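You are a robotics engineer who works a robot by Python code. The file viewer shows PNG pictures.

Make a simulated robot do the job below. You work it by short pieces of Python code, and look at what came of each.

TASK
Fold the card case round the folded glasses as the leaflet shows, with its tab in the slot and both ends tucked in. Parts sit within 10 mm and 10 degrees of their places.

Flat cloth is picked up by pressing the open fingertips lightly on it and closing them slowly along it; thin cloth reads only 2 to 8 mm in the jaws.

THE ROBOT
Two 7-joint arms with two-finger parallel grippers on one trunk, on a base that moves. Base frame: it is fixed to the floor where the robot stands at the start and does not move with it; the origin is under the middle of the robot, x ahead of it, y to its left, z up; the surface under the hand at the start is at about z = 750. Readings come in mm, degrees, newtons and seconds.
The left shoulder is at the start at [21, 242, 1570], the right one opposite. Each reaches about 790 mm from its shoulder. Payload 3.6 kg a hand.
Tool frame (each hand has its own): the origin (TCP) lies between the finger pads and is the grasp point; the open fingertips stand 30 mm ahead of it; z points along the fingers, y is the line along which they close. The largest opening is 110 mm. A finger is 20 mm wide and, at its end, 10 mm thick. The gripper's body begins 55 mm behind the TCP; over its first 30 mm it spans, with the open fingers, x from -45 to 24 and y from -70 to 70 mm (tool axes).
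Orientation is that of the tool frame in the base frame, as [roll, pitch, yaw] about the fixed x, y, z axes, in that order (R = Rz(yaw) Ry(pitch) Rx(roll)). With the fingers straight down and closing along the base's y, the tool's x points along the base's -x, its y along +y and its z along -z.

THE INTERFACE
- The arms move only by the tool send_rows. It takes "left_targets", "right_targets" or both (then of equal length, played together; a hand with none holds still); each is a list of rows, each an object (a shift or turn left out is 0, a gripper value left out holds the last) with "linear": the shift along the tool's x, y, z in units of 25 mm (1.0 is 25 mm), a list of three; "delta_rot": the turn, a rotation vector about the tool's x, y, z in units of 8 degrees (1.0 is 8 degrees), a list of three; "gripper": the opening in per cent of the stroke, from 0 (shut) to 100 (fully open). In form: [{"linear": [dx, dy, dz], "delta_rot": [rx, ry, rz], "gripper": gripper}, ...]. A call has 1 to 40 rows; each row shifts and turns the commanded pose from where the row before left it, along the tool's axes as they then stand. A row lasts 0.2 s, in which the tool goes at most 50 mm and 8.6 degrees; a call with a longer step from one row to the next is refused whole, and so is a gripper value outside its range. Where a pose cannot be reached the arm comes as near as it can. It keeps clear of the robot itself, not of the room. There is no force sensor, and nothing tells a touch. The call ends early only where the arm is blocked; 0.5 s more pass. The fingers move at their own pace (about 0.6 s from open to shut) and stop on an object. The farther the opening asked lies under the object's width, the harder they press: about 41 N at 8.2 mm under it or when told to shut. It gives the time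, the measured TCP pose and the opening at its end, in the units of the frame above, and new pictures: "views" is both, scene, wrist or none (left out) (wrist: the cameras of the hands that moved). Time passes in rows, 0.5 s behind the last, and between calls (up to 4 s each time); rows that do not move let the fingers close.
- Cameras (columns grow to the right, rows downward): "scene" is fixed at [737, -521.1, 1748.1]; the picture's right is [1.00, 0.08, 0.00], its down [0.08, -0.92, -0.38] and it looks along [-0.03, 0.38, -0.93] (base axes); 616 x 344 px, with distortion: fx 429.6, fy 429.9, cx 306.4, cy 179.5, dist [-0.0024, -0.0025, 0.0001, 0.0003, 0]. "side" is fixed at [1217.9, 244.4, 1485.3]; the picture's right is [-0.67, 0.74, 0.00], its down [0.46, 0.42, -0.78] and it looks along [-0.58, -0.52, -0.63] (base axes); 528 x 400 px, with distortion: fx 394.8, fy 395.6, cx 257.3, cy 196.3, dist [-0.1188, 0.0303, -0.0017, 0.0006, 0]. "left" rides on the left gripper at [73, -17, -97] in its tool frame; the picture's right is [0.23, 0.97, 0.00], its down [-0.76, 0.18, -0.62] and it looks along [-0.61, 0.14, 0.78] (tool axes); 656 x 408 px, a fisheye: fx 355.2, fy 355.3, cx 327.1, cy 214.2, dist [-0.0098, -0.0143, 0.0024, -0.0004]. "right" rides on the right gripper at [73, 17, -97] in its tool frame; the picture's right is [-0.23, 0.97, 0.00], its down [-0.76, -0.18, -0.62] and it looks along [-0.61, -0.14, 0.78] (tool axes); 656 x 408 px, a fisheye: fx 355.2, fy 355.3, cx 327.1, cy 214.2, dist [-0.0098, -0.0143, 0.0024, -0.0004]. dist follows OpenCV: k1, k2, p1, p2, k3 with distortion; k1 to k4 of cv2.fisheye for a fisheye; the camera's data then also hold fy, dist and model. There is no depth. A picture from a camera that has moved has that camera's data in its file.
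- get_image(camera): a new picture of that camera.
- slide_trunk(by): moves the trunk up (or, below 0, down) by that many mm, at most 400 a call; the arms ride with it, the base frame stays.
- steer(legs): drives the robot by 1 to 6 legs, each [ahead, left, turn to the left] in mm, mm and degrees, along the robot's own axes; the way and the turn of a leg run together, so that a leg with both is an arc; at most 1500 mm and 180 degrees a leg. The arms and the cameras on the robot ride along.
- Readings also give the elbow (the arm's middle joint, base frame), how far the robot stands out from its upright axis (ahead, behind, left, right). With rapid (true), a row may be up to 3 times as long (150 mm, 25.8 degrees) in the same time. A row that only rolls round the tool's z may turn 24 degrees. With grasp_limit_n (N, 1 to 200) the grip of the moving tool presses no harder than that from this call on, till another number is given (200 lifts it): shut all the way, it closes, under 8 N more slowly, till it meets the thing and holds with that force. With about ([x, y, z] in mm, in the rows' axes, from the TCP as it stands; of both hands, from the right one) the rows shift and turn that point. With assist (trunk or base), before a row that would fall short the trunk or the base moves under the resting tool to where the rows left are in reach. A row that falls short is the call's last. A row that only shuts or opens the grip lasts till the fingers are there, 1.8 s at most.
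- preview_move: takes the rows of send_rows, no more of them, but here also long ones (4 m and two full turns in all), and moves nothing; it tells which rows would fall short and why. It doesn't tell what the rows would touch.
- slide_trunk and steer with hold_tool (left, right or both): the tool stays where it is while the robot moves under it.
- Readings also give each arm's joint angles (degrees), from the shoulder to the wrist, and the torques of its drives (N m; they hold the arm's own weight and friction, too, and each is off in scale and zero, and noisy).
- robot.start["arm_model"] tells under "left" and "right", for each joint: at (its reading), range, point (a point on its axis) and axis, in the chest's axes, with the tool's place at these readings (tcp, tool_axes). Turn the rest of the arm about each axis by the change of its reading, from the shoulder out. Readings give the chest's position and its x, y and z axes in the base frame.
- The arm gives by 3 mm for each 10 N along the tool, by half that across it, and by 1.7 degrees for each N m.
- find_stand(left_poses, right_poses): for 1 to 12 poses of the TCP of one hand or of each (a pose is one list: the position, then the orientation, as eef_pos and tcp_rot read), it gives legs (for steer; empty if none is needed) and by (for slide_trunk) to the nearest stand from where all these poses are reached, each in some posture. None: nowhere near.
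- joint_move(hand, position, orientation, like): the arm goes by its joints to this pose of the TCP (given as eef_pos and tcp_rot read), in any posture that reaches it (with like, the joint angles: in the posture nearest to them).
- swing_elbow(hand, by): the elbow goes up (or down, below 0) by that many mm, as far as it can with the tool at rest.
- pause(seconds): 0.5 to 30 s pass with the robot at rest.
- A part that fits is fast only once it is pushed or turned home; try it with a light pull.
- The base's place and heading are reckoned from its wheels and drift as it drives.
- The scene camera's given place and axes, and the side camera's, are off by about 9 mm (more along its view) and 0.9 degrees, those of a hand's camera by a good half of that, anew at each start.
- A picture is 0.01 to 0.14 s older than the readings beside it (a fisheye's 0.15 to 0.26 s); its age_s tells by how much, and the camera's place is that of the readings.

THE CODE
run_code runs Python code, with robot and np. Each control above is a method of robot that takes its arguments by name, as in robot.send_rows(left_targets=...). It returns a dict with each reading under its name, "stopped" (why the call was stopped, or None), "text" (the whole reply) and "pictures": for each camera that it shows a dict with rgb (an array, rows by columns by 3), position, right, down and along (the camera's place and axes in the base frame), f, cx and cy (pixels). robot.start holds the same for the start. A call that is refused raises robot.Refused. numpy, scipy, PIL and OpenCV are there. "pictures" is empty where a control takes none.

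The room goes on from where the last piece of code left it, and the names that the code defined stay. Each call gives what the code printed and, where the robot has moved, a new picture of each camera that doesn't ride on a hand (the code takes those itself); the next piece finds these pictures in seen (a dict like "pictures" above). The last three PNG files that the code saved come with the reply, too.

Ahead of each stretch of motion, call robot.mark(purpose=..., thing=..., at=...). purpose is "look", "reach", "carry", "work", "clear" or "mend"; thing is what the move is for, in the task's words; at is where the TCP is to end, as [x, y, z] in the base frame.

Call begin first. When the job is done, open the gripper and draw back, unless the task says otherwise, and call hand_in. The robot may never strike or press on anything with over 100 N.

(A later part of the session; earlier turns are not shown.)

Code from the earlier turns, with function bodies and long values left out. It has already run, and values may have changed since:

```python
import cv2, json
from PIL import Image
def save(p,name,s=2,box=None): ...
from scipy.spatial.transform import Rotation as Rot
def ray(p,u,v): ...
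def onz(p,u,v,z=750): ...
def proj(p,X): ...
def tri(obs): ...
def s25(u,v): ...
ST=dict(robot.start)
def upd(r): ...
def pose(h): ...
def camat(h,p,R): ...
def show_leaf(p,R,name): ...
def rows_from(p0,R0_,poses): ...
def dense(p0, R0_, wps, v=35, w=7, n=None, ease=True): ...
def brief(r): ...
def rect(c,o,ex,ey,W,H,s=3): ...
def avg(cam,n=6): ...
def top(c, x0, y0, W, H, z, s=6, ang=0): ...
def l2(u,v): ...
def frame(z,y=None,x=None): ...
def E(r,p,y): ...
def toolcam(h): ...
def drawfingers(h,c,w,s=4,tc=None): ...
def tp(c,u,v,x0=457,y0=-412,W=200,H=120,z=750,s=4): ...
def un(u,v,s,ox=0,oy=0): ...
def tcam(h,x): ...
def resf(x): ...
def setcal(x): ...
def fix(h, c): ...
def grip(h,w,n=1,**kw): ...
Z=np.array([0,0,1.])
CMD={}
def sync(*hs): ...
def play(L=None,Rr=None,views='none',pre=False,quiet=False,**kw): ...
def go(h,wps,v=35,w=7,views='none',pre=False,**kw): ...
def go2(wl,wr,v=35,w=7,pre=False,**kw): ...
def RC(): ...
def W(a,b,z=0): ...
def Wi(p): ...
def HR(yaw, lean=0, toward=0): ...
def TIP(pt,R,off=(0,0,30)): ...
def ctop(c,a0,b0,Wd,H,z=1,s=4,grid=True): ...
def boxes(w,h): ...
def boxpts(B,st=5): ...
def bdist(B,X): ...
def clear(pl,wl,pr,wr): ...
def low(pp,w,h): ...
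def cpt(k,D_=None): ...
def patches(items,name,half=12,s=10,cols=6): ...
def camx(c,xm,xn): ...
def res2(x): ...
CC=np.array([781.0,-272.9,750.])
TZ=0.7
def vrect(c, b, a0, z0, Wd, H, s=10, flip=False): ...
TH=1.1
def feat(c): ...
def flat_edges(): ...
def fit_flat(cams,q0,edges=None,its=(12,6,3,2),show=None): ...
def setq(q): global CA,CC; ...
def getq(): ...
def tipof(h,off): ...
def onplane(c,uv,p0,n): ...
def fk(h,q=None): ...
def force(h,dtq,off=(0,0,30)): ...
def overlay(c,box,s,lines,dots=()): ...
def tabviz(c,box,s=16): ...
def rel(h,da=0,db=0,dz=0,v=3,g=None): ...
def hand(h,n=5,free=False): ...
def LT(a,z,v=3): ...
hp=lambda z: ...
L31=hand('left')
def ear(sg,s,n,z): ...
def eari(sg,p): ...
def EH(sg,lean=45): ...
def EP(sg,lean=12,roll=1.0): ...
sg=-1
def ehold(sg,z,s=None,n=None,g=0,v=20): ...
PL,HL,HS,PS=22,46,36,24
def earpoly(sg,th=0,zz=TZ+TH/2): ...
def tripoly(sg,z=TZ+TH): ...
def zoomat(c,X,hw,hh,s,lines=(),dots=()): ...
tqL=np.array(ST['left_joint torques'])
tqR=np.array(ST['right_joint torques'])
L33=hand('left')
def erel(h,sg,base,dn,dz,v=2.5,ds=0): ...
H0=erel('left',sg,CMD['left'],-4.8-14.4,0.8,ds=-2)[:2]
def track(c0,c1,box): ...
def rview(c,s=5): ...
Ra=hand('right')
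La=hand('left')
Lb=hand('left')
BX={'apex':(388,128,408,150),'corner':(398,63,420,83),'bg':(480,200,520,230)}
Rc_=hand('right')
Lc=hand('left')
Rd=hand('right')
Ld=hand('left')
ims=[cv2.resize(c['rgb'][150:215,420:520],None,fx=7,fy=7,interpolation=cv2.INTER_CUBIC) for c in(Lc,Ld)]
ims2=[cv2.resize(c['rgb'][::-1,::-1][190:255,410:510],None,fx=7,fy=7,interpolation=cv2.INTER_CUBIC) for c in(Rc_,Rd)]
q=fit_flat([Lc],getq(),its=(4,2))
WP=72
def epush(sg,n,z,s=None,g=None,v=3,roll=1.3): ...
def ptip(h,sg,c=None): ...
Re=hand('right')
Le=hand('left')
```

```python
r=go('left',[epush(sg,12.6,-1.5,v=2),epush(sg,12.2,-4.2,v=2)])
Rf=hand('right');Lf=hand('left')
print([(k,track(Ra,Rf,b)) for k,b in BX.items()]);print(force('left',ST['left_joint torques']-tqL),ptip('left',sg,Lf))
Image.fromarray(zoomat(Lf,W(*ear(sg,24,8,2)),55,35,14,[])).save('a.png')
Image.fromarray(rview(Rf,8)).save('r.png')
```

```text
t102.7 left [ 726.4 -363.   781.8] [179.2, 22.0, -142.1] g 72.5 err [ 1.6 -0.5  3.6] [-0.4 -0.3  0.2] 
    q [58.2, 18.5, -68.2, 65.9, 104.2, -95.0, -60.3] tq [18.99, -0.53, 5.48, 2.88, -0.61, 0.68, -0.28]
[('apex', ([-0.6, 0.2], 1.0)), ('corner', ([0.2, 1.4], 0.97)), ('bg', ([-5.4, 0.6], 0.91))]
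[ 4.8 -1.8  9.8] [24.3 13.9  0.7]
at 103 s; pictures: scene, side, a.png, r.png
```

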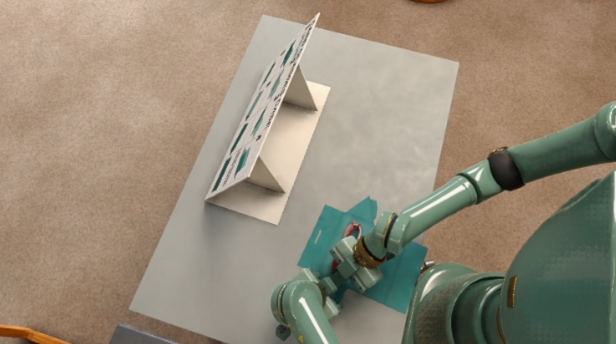

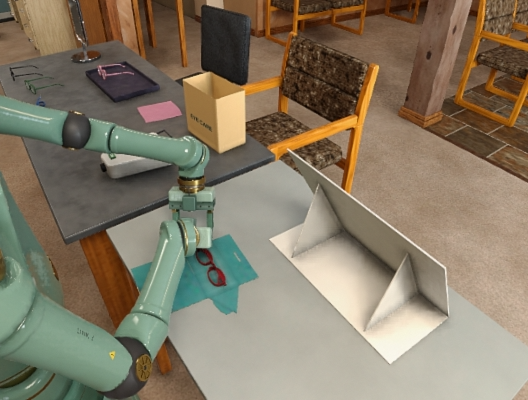

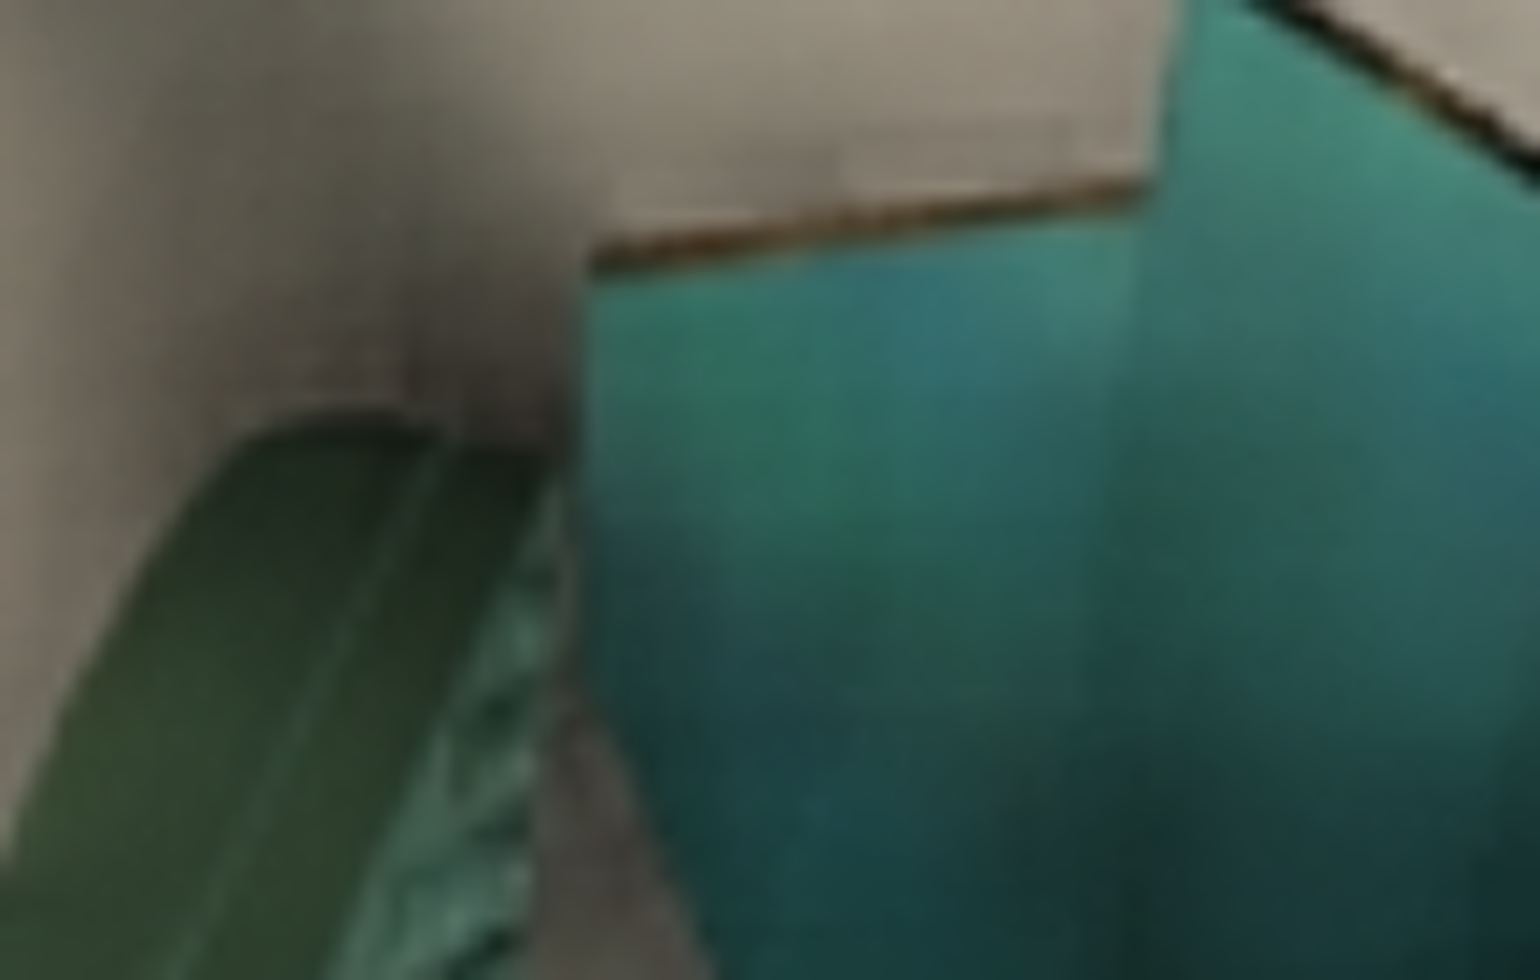

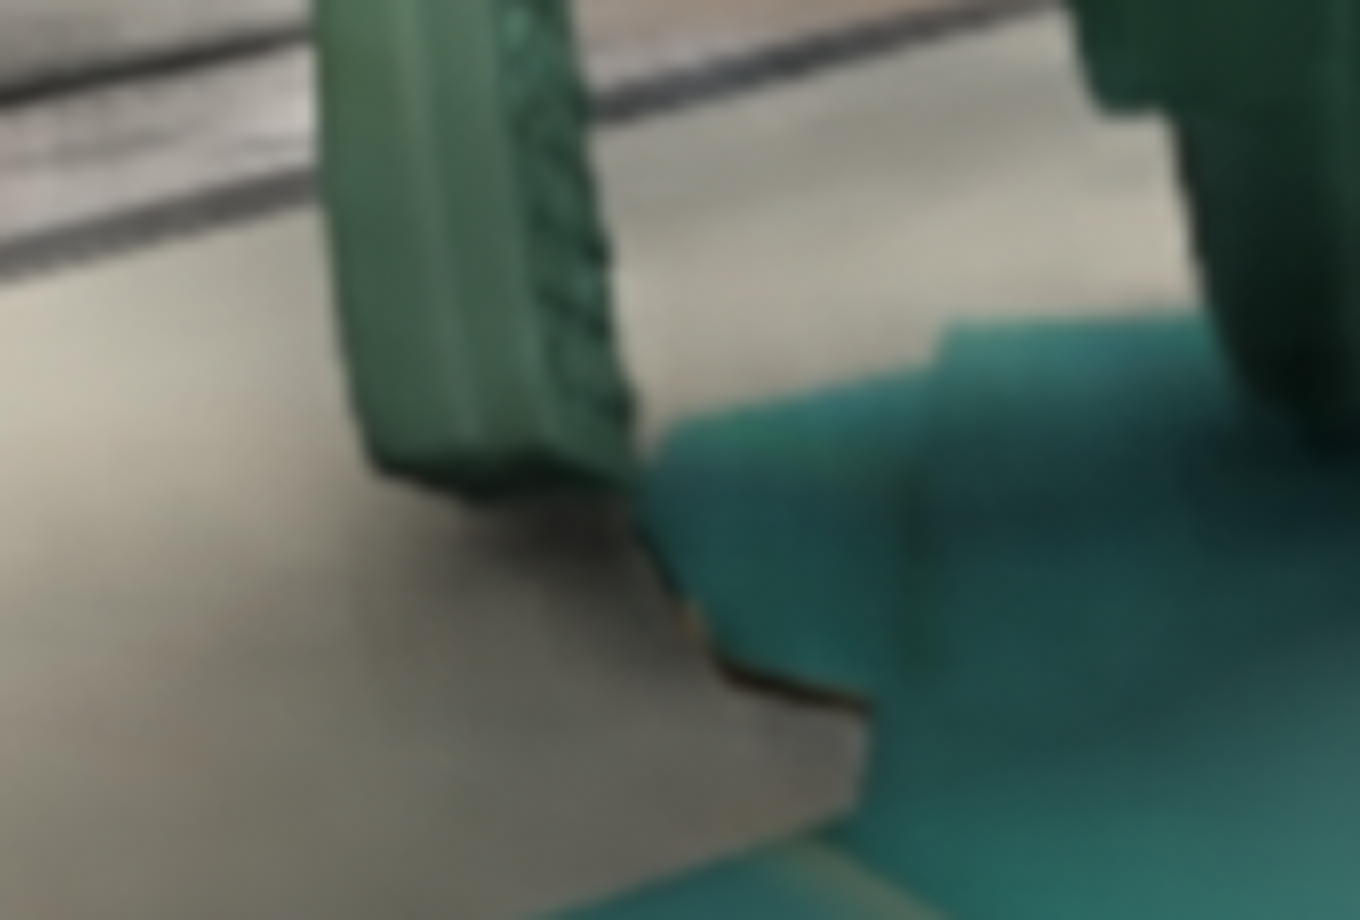

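```python
def rv2(c,s=12): return cv2.resize(c['rgb'][::-1,::-1][245:305,190:255],None,fx=s,fy=s,interpolation=cv2.INTER_CUBIC)
ims=[];ims2=[]
for n,z in((8.5,-2.2),(8.3,-1.0),(8.2,0.0),(8.1,1.2)):
    r=go('left',[epush(sg,n,z,v=1.5)],quiet=True);c=hand('right',3);cl=hand('left',3)
    print(n,z,force('left',ST['left_joint torques']-tqL),ptip('left',sg,cl),track(Ra,c,BX['apex']),ST['left_gripper_width'])
    ims.append(rv2(c,6));ims2.append(cv2.resize(cl['rgb'][105:165,215:280],None,fx=6,fy=6,interpolation=cv2.INTER_CUBIC))
Image.fromarray(np.vstack([np.hstack(ims),np.hstack(ims2)])).save('a.png')
```

```text
8.5 -2.2 [ 9.4 -2.9  5.9] [24.6 13.2  1.2] ([-3.4, 1.0], 0.99) 73.0
8.3 -1.0 [ 7.5 -2.7  0.7] [24.4 12.9  1.1] ([-3.6, 1.0], 0.99) 73.0
8.2 0.0 [ 6.1 -4.5  0.1] [23.6 12.   1.2] ([-4.8, 1.2], 0.99) 72.8
8.1 1.2 [ 5.4 -2.7 -2.7] [23.6 12.5  1.5] ([-5.4, 1.4], 0.99) 72.8
at 105 s; pictures: scene, side, a.png
```

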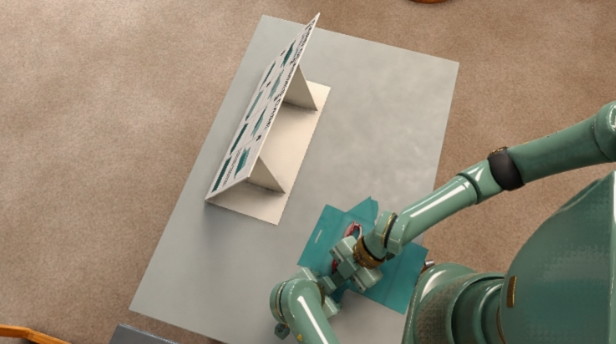

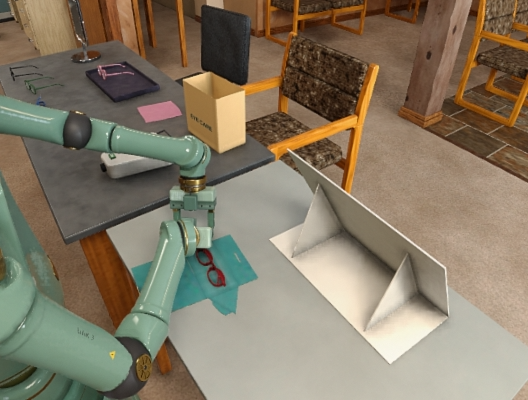

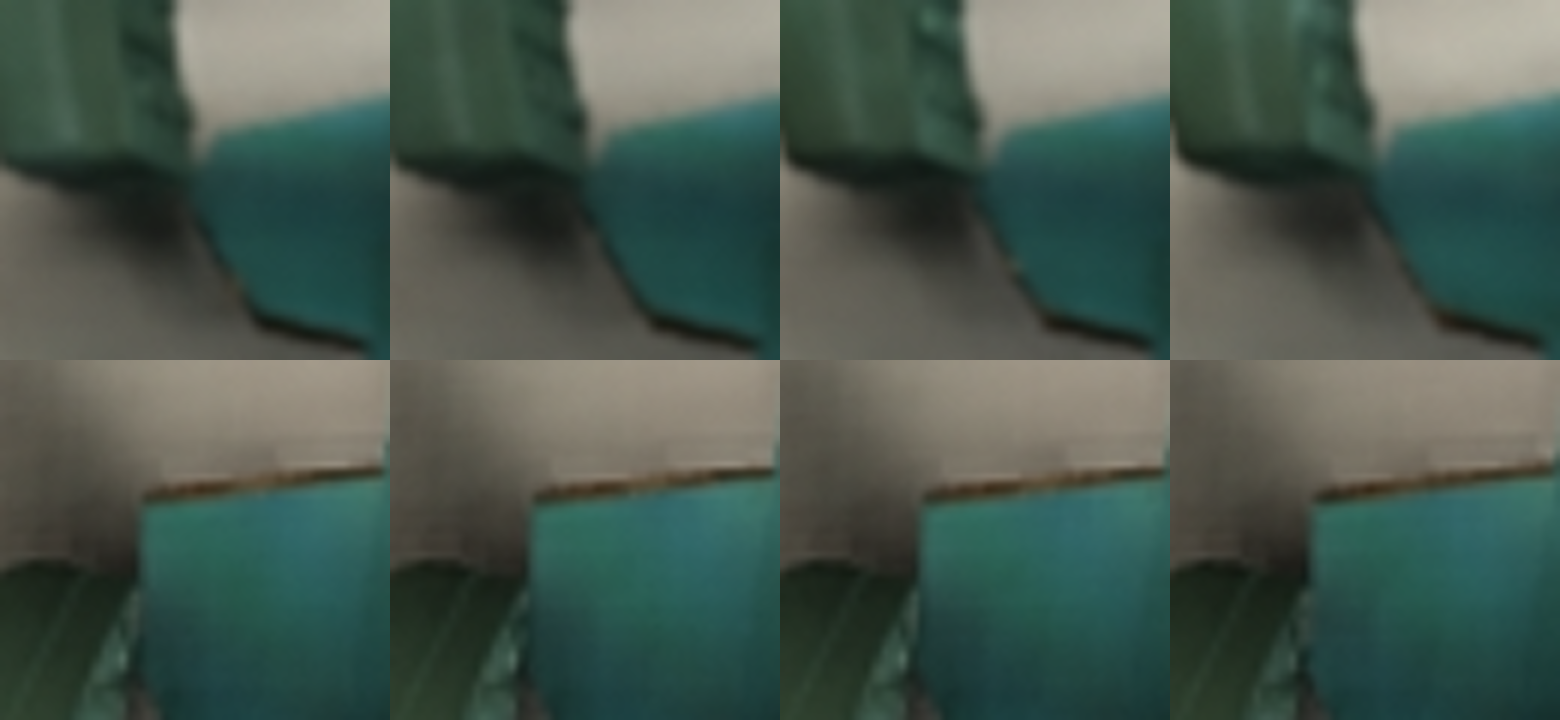

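```python
ims=[];ims2=[]
for n,z in((7.7,2.2),(7.3,3.2),(6.8,4.4)):
    r=go('left',[epush(sg,n,z,v=1.5)],quiet=True);c=hand('right',3);cl=hand('left',3)
    F=force('left',ST['left_joint torques']-tqL)
    print(n,z,F,ptip('left',sg,cl),track(Ra,c,BX['apex']),ST['left_gripper_width'])
    ims.append(rv2(c,8));ims2.append(cv2.resize(cl['rgb'][105:165,215:280],None,fx=8,fy=8,interpolation=cv2.INTER_CUBIC))
    if F[0]<1.5:break
Image.fromarray(np.vstack([np.hstack(ims),np.hstack(ims2)])).save('a.png')
```

```text
7.7 2.2 [-0.2  0.  -0.1] [24.3  8.5  3.2] ([-5.6, 1.6], 0.99) 71.9
at 106 s; pictures: scene, side, a.png
```

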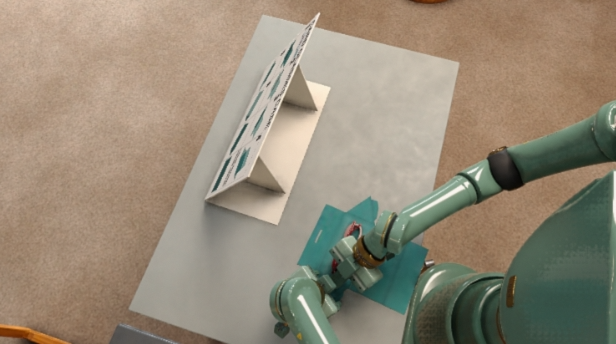

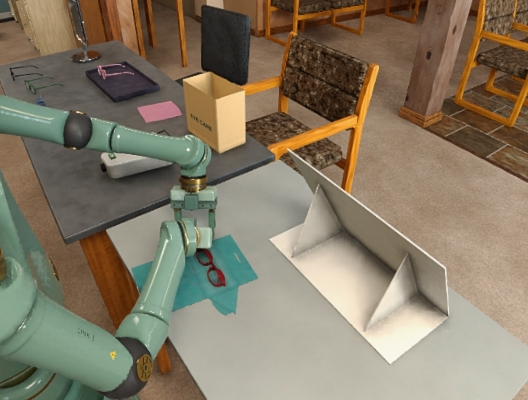

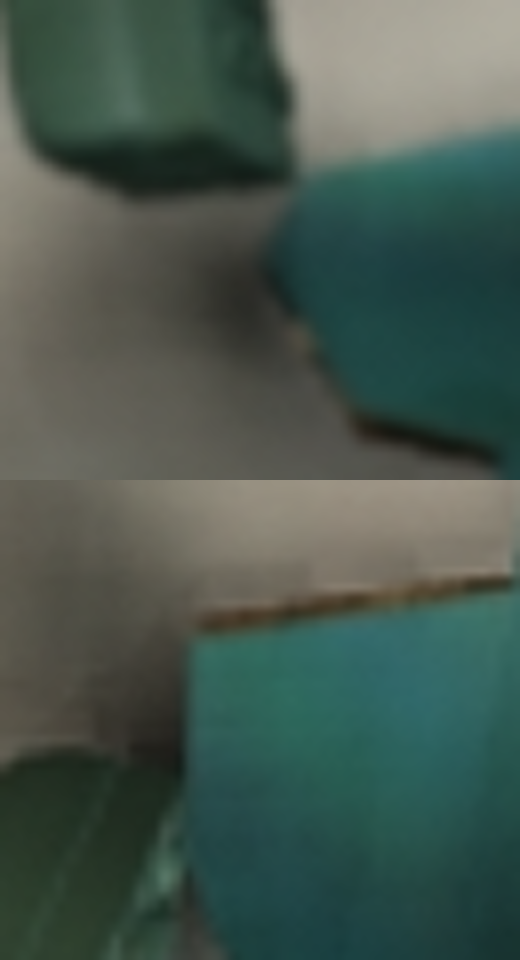

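```python
r=go2([epush(sg,13.5,3,v=4),epush(sg,12.6,-2.6,v=3)],[rel('right',0,0,-7,3)])
print(force('right',ST['right_joint torques']-tqR))
Rg=hand('right',3)
BX['apex']=(382,129,402,151)
ims=[];ims2=[]
for n,z in((4.5,-1.8),(4.2,0.5),(4,2),(3.8,3.5)):
    r=go('left',[epush(sg,n,z,v=2.5)],quiet=True);c=hand('right',3);cl=hand('left',3)
    F=force('left',ST['left_joint torques']-tqL)
    print(n,z,F,ptip('left',sg,cl),track(Rg,c,BX['apex']),ST['left_gripper_width'])
    ims.append(rv2(c,6));ims2.append(cv2.resize(cl['rgb'][105:165,215:280],None,fx=6,fy=6,interpolation=cv2.INTER_CUBIC))
    if F[0]<1.5:break
Image.fromarray(np.vstack([np.hstack(ims),np.hstack(ims2)])).save('a.png')
```

```text
t106.9 left [ 727.8 -364.2  780.9] [178.8, 21.9, -142.3] g 71.9 err [ 2.8 -1.4  1.1] [-0.2 -0.   0.2] 
    q [58.0, 18.7, -68.0, 66.3, 103.9, -94.7, -60.4] tq [19.48, -0.57, 5.75, 3.44, 0.2, 0.14, -0.08]
t106.9 right [ 745.8 -342.2  778.3] [-179.7, 48.1, 38.5] g 0.0 err [-0.3 -2.2 13.3] [-1.2  1.8 -0.4] 
    q [26.2, 7.0, -48.1, 86.2, 38.0, -53.7, 6.8] tq [-2.76, 4.31, -1.88, -7.05, -0.36, -3.35, -0.22]
STOP None
[ 3.6  6.  33.7]
4.5 -1.8 [11.9 -7.3  1.7] [25.2 12.   1. ] ([-2.4, 0.4], 1.0) 73.8
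4.2 0.5 [12.6 -6.3 -2. ] [24.  11.7  0.6] ([-3.6, 0.8], 0.99) 73.8
4 2 [-0.8  0.3 -1.3] [24.6  5.7  3. ] ([-1.8, 0.2], 0.99) 72.2
at 110 s; pictures: scene, side, a.png
```

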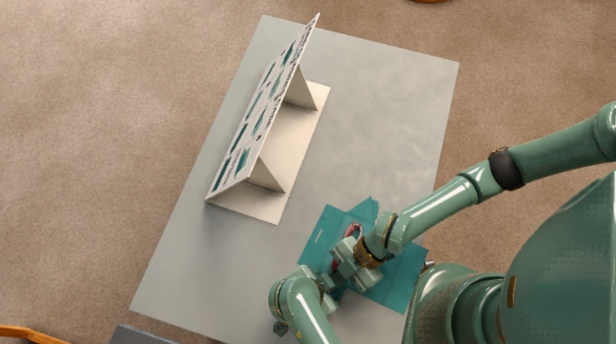

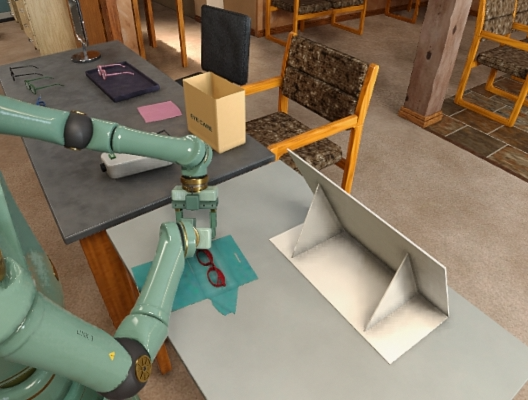

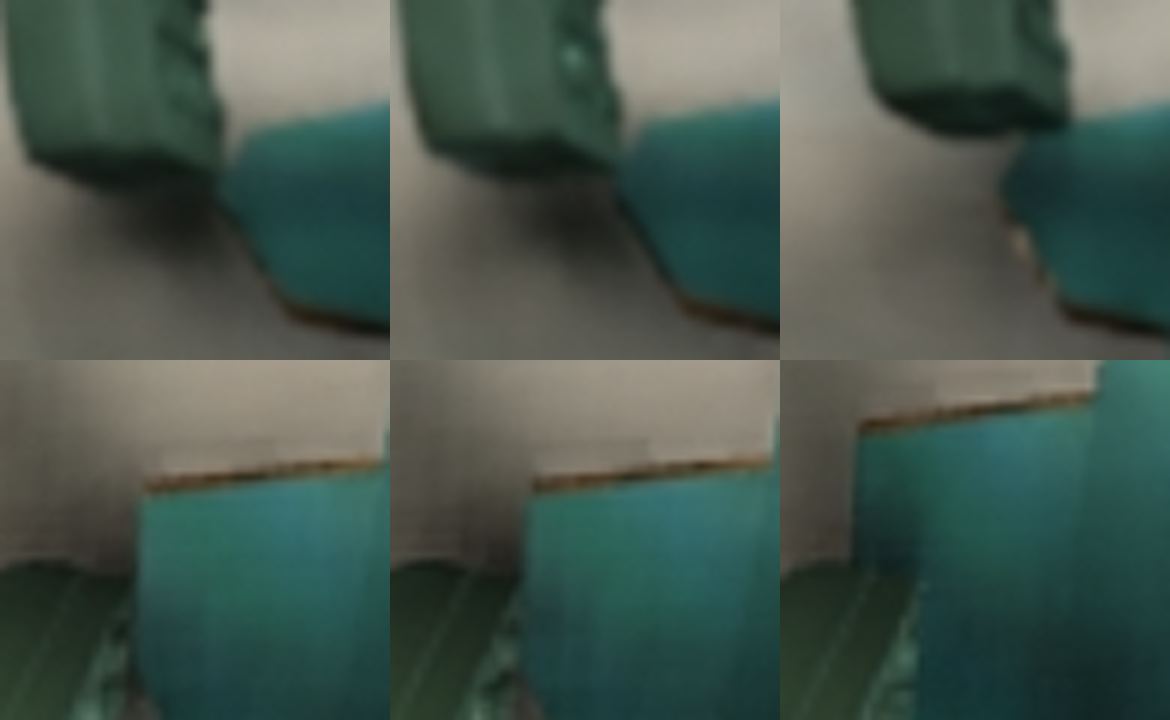

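```python
r=go2([rel('left',0,-20,25,12),rel('left',20,-70,70,30)],[rel('right',0,0,14,6),rel('right',0,0,20,6)])
L35=hand('left',free=True);R35=hand('right',free=True)
print(L35['raw'][0]-CMD['left'][0],R35['raw'][0]-CMD['right'][0])
e2=[e for e in flat_edges()]
q=fit_flat([L35],getq(),its=(6,3,2));setq(q)
RW=HR(90)
robot.mark(purpose='reach',thing='card case',at=W(0,0,31).tolist())
r=go('right',[(CMD['right'][0]+(0,0,35),CMD['right'][1],None,18),(W(0,-10,78),RW,70,25),(W(0,0,45),RW,70,14)])
R36=hand('right',free=True);L36=hand('left',free=True);print(R36['raw'][0]-CMD['right'][0])
for cs in([R36],[L36],[R36,L36]): q=fit_flat(cs,getq(),its=(4,2))
setq(q);save(R36,'r.png');save(L36,'l.png')
Image.fromarray(np.hstack([ctop(c,50,0,300,320,1.8,2.6) for c in(R36,L36)])).save('b.png')
```

```text
t112.4 left [ 713.1 -429.5  855.2] [178.8, 21.9, -142.3] g 72.2 err [ 1.1 -1.1  0.8] [-0.2 -0.   0.2] 
    q [62.2, 32.7, -66.1, 82.1, 114.9, -103.5, -53.5] tq [20.21, 1.02, 8.04, 3.87, 0.45, 0.25, -0.01]
t112.4 right [ 746.3 -340.8  782.8] [-179.9, 46.1, 38.6] g 0.0 err [ 0.2 -0.8 -2.2] [-0.   0.1 -0.2] 
    q [26.5, 7.0, -47.8, 88.1, 38.9, -58.3, 9.0] tq [10.05, -2.73, 2.5, 6.1, 0.0, 0.59, -0.23]
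[ 0.1 -0.8  1.5] [ 0.6 -1.6 -0. ]
fit [777.17, -254.86, -23.27] n 124 rms px 0.32
t115.6 right [ 777.5 -253.7  795.1] [-179.9, -0.1, 66.4] g 70.0 err [0.3 1.2 0.1] [ 0.1  0.1 -0.3] 
    q [45.8, 6.3, -54.8, 79.5, 75.7, -121.5, 13.4] tq [13.24, -1.61, 3.99, 5.1, -0.08, -0.02, -0.14]
[1.2 1.5 1.3]
fit [778.74, -253.57, -22.69] n 90 rms px 0.83
fit [776.48, -255.82, -23.32] n 126 rms px 0.34
fit [777.17, -255.23, -23.69] n 201 rms px 1.02
at 116 s; pictures: scene, side, r.png, l.png, b.png
```

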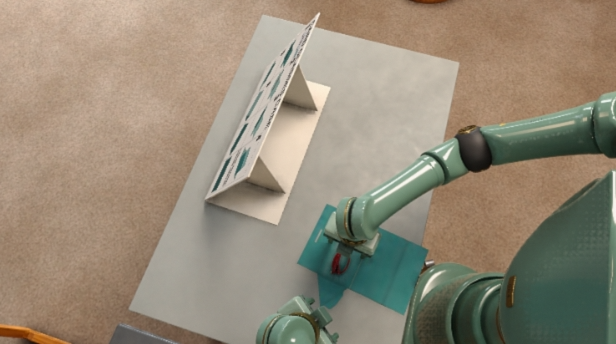

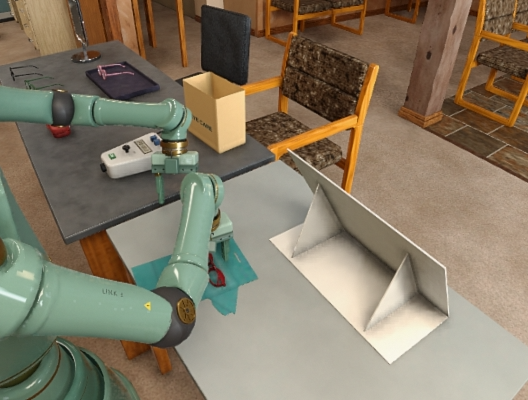

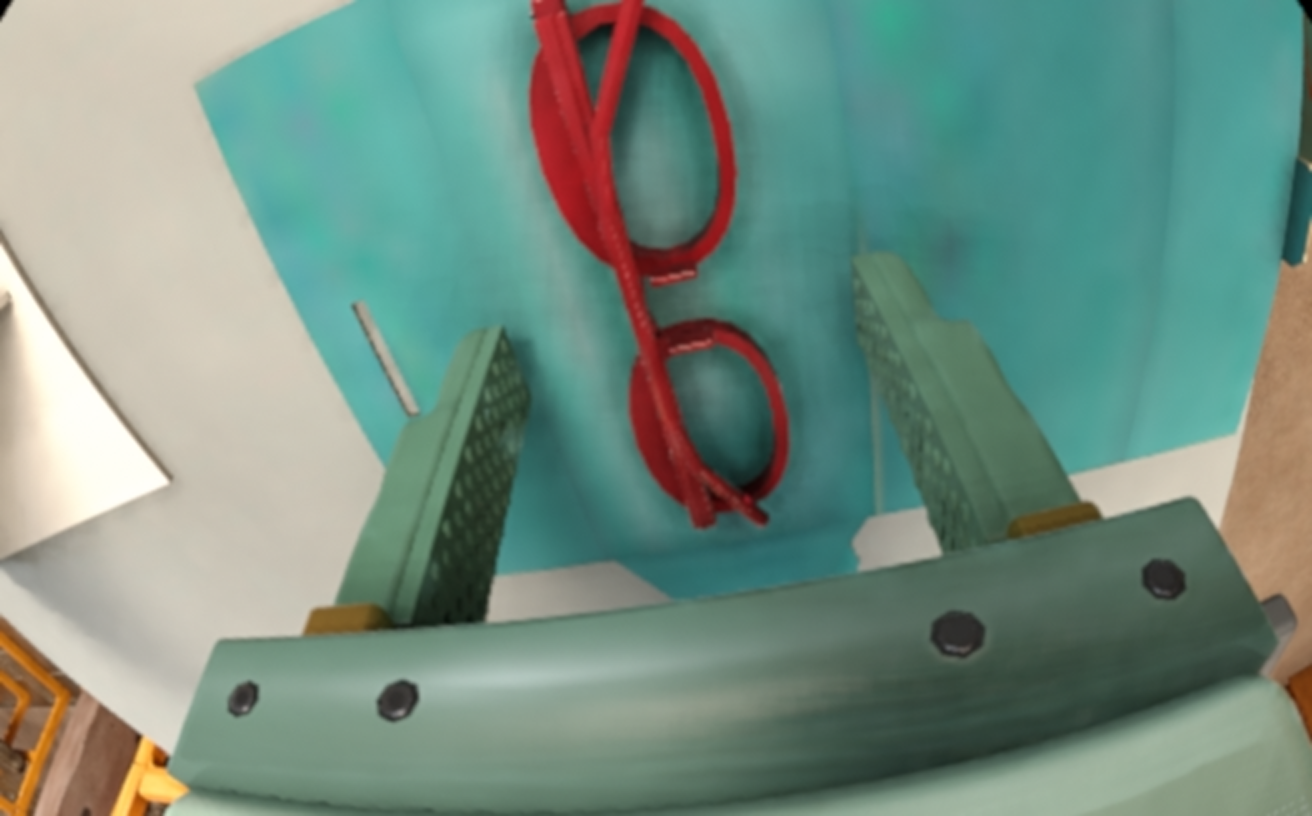

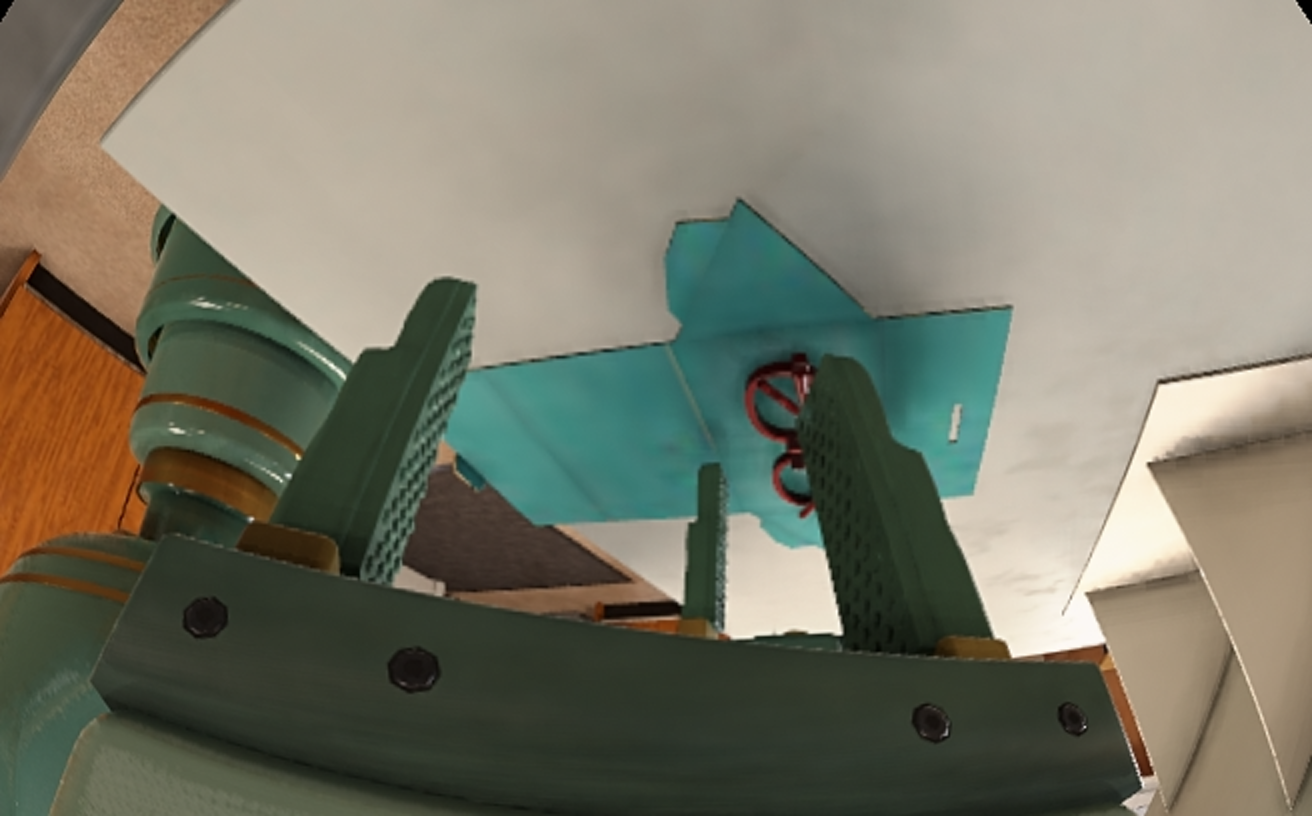

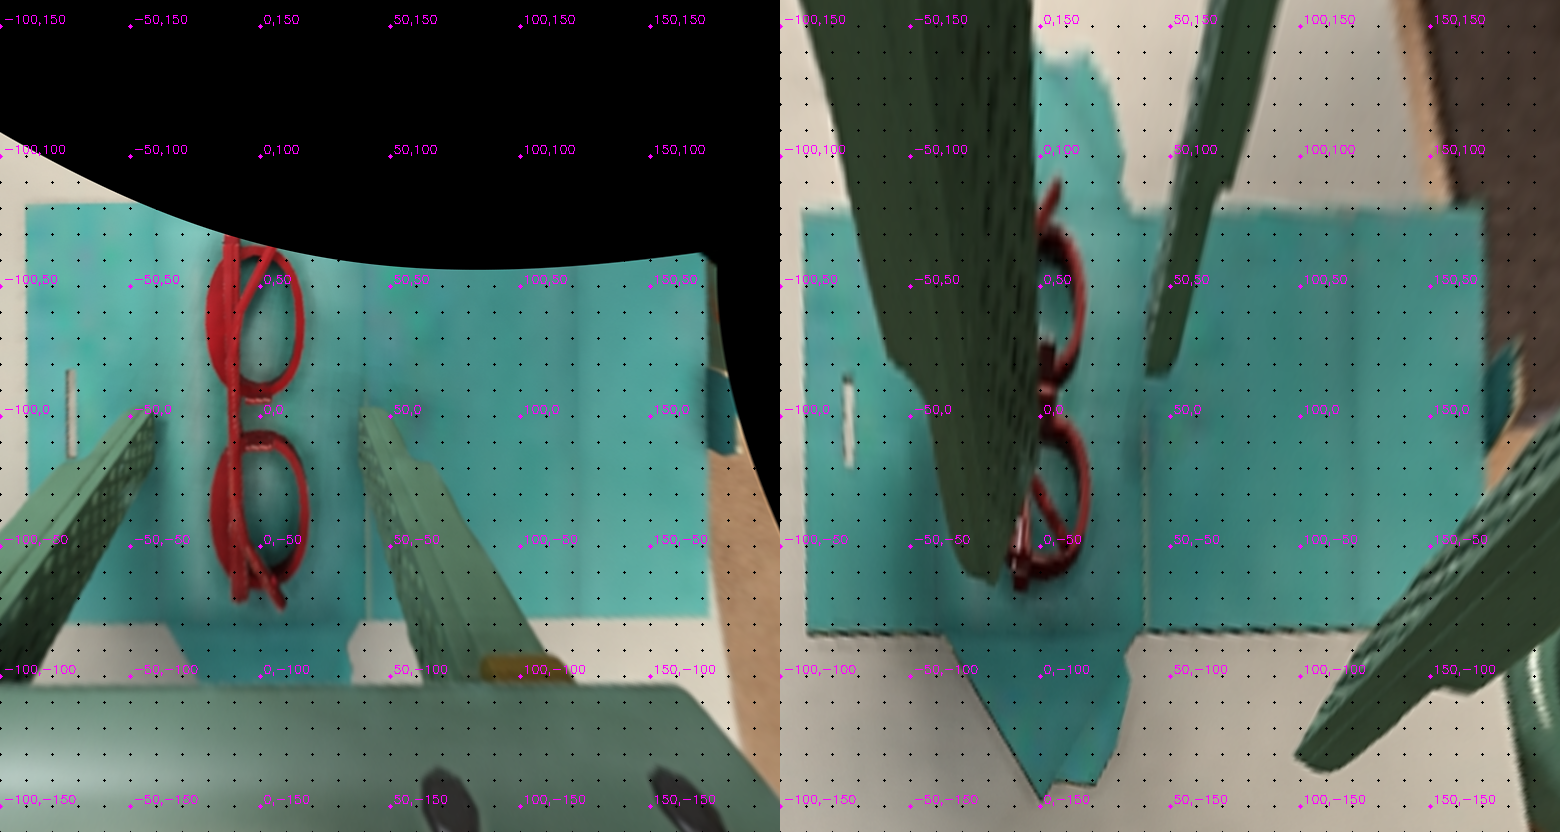

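```python
setq([777.5,-254.7,-23.1])
T1=onz(L36,*un(102,143,2),750.7);T2=onz(L36,*un(345,355,2),750.7);T3=onz(R36,*un(1243,412,2),750.7);T4=onz(L36,*un(712,645,2),750.7)
T5=onz(L31,*proj(L31,[0,0,0])[0],750.7)
print(T1,T2,T3,T4)
TU=Rot.from_euler('z',-14.2,degrees=True).apply([1,0,0]);TV=np.cross(Z,TU)
print([round(float(t@TU),1) for t in(T1,T2,T3,T4)],[round(float(t@TV),1) for t in(T1,T2,T3,T4)])
rc=np.array([1221.5,-400,0]);print('robot',rc@TU,rc@TV,'card',CC@TU,CC@TV)
for uv in((138,320),(133,425),(140,485),(148,520),(90,535),(0,570)):
    o,d=ray(L36,*un(*uv,2));t=((rc-o)[:2]@d[:2])/(d[:2]@d[:2]);X=o+t*d;print(uv,X,np.linalg.norm((X-rc)[:2]).round(0))
```

```text
[ 862.7 -560.1  750.7] [ 899.6 -422.5  750.7] [ 908.8 -388.9  750.7] [1057.2   69.3  750.7]
[973.8, 975.8, 976.5, 1007.9] [-331.4, -188.9, -154.1, 326.6]
robot 1282.300449248433 -88.13516810709821 card 816.2235507268015 -56.191238097522884
(138, 320) [1219.8 -516.8  624.9] 117.0
(133, 425) [1225.2 -481.6  707.9] 82.0
(140, 485) [1226.5 -457.3  750.8] 58.0
(148, 520) [1226.2 -441.2  774.6] 41.0
(90, 535) [1224.9 -484.8  806.3] 85.0
(0, 570) [1211.1 -548.3  863.8] 149.0
at 116 s; pictures: none, as the robot has not moved
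```

```python
TE=975.8
def TW(u,v,z=0): return TU*(TE+u)+TV*v+Z*(750+z)
def TWi(p): return np.array([p@TU-TE,p@TV,p[2]-750])
CMD['right']=(CMD['right'][0]+(.6,.7,.3),CMD['right'][1]);CMD['left']=(CMD['left'][0]+(.6,-.8,1),CMD['left'][1])
def moved(pp,q0,q1):
    dR=Rot.from_euler('z',q1[2]-q0[2],degrees=True);return (dR.apply(pp[0]-np.r_[q0[:2],0])+np.r_[q1[:2],0],dR*pp[1])
q0=getq();q1=np.r_[TW(-84,-75)[:2],20.8]
RW=HR(90);tqR0=np.array(ST['right_joint torques'])
robot.mark(purpose='work',thing='card case (slide and turn to the table edge)',at=TW(-84,-75,31).tolist())
pr=(W(0,0,28.6),RW)
qa=q0+(q1-q0)*.25
r=go('right',[(*pr,None,5),(*moved(pr,q0,qa),None,7)],w=4)
print(force('right',ST['right_joint torques']-tqR0))
R37=hand('right');L37=hand('left')
print(qa);q=fit_flat([L37],qa,its=(12,6,3,2));save(R37,'r.png',1.5)
```

```text
t117.5 right [ 791.9 -264.8  781.9] [-179.9, 0.2, 77.5] g 69.7 err [-2.8 -0.9  3.3] [-0.2  0.1 -0.4] 
    q [44.3, 6.8, -57.5, 81.1, 74.4, -118.8, 3.6] tq [7.48, -0.12, 1.33, 2.2, 0.22, -0.07, -0.42]
[-1.9 -0.6 12. ]
[ 794.7 -263.9  -12.1]
fit [784.93, -259.93, -20.18] n 125 rms px 0.32
at 118 s; pictures: scene, side, r.png
```

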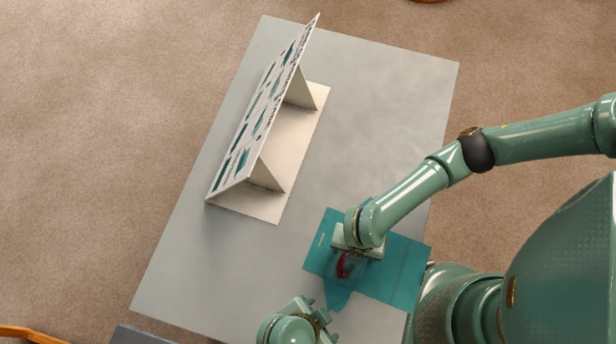

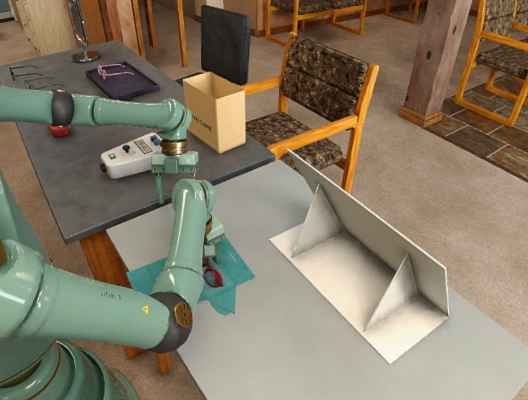

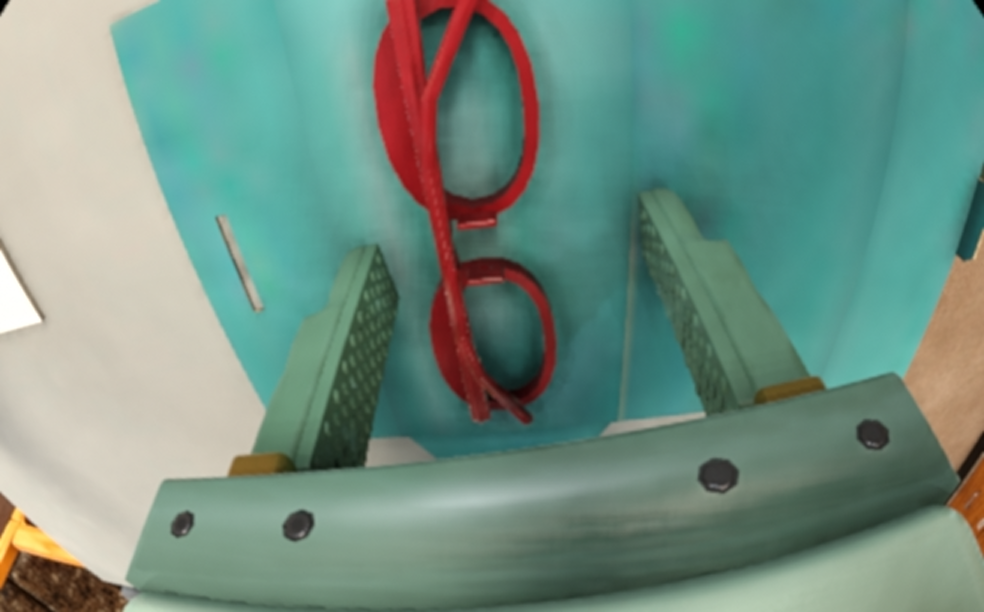

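```python
setq(q)
RW=HR(90)
robot.mark(purpose='reach',thing='tab of the card case (as a handle)',at=W(173.6,0,33.8).tolist())
wr=[(CMD['right'][0]+(0,0,12),CMD['right'][1],None,8),(W(15,0,75),RW,None,25),(W(160,0,66),RW,22,35),(W(173.6,0,50),RW,22,14)]
go('right',wr,pre=True)
r=go('right',wr)
R38=hand('right',free=True);L38=hand('left',free=True);print(R38['raw'][0]-CMD['right'][0])
for cs in([R38],[L38]): q=fit_flat(cs,getq(),its=(4,2))
Image.fromarray(zoomat(R38,W(173.6,0,5),100,70,7,[([W(173.6,15,1.8),W(173.6,15,7),W(173.6,11,11),W(173.6,-11,11),W(173.6,-15,7),W(173.6,-15,1.8),W(173.6,15,1.8)],(255,0,0)),([W(173.3,80,1.8),W(173.3,-80,1.8)],(255,255,0))])).save('a.png')
```

```text
PRE: every row is in reach
t120.2 right [ 949.7 -320.5  799.6] [-179.9, 0.0, 69.8] g 21.8 err [ 1.8 -0.7 -0.4] [ 0.   0.1 -0. ] 
    q [31.6, 12.6, -69.3, 113.0, 81.1, -138.5, 45.9] tq [8.16, -2.49, 3.3, 4.61, -0.08, 0.01, -0.2]
[ 0.5 -1.9  0.2]
fit [787.01, -259.11, -19.62] n 113 rms px 0.38
fit [786.58, -259.97, -19.61] n 125 rms px 0.27
at 120 s; pictures: scene, side, a.png
```

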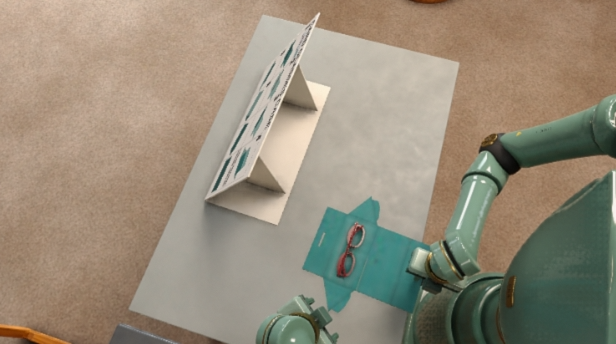

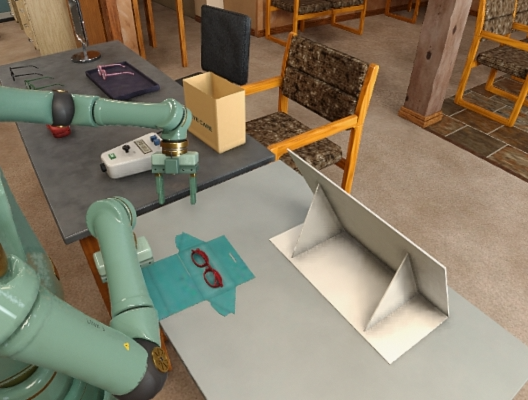

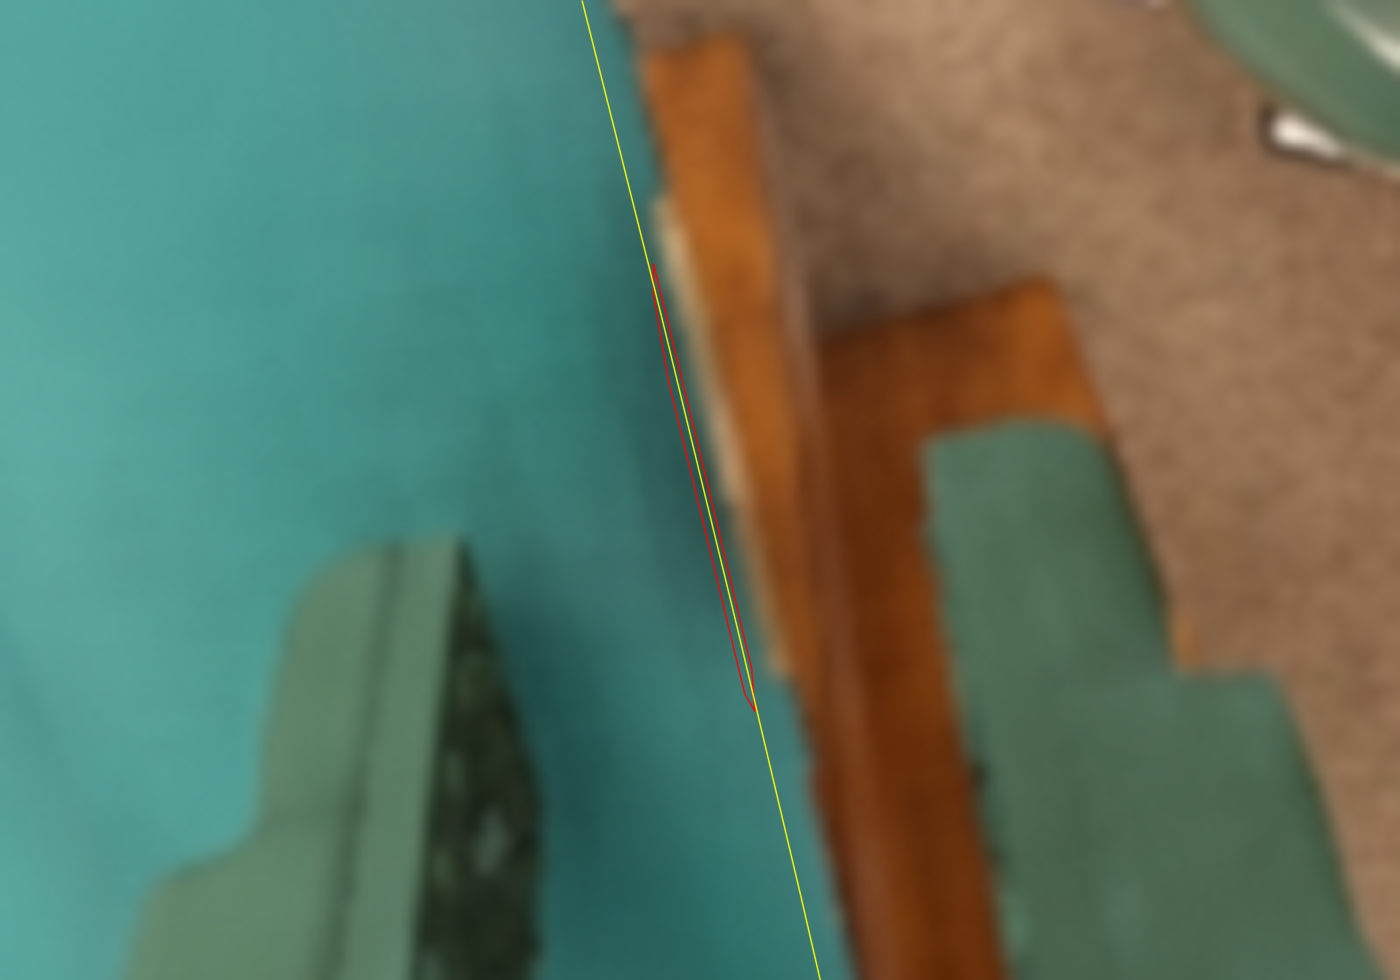

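```python
setq([786.8,-259.5,-19.6]);RW=HR(90)
CMD['right']=(CMD['right'][0]+(.7,-.8,0),CMD['right'][1])
pr=(W(173.3,0,33.6),RW)
r=go('right',[(*pr,None,8)])
r=grip('right',0,grasp_limit_n=25)
q0=getq();q1=np.r_[TW(-84,-75)[:2],20.8]
def swing(pp,qs,v=14,w=5):
    out=[]
    for qa,qb in zip(qs[:-1],qs[1:]):
        n=max(1,int(abs(qb[2]-qa[2])/6))
        out+=[(*moved(pp,qs[0],np.array(qa)+(np.array(qb)-qa)*(i+1)/n),None,v) for i in range(n)]
    return out
wr=swing(pr,[q0,np.r_[TW(-135,-65)[:2],5],q1])
robot.mark(purpose='work',thing='card case (slide and turn to the table edge)',at=wr[-1][0].tolist())
rr=go('right',wr,w=5,pre=True)
if 'every row' in rr['text']:
    r=go('right',wr,w=5)
    R39=hand('right',free=True);L39=hand('left',free=True)
    for cs in([R39],[L39]): q=fit_flat(cs,q1,its=(8,4,2))
    print(q1);setq(q);save(L39,'l.png')
    Image.fromarray(np.hstack([ctop(c,50,0,300,320,1.8,2.6) for c in(R39,L39)])).save('b.png')
```

```text
t121.4 right [ 949.9 -316.1  780.9] [-179.8, -0.1, 70.2] g 21.8 err [-0.2  1.5 -2.7] [ 0.2  0.2 -0.2] 
    q [30.3, 13.2, -69.4, 110.7, 76.0, -133.2, 40.2] tq [7.45, -2.52, 2.96, 5.05, 0.06, -0.06, -0.15]
t 122.2 stopped None
 left [713.6, -429.6, 855.5] [178.8, 21.9, -142.3] g72.2 q[62.2, 32.7, -66.1, 82.1, 114.9, -103.5, -53.4]
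 right [950.1, -316.1, 780.8] [-179.9, -0.1, 70.2] g0.5 q[30.4, 13.2, -69.4, 110.7, 76.1, -133.2, 40.1]
PRE: every row is in reach
t124.6 right [1008.8 -229.7  782.1] [179.9, 0.0, 110.7] g 0.2 err [ 0.6  0.2 -1.5] [ 0.  -0.1 -0.1] 
    q [28.7, 33.8, -72.1, 127.2, 73.7, -123.7, -3.1] tq [7.06, 1.26, 3.1, 4.56, 0.1, -0.08, -0.17]
fit [844.92, -289.95, 20.08] n 63 rms px 0.71
fit [838.37, -289.11, 18.72] n 115 rms px 0.47
[ 846.2 -291.5   20.8]
at 125 s; pictures: scene, side, l.png, b.png
```

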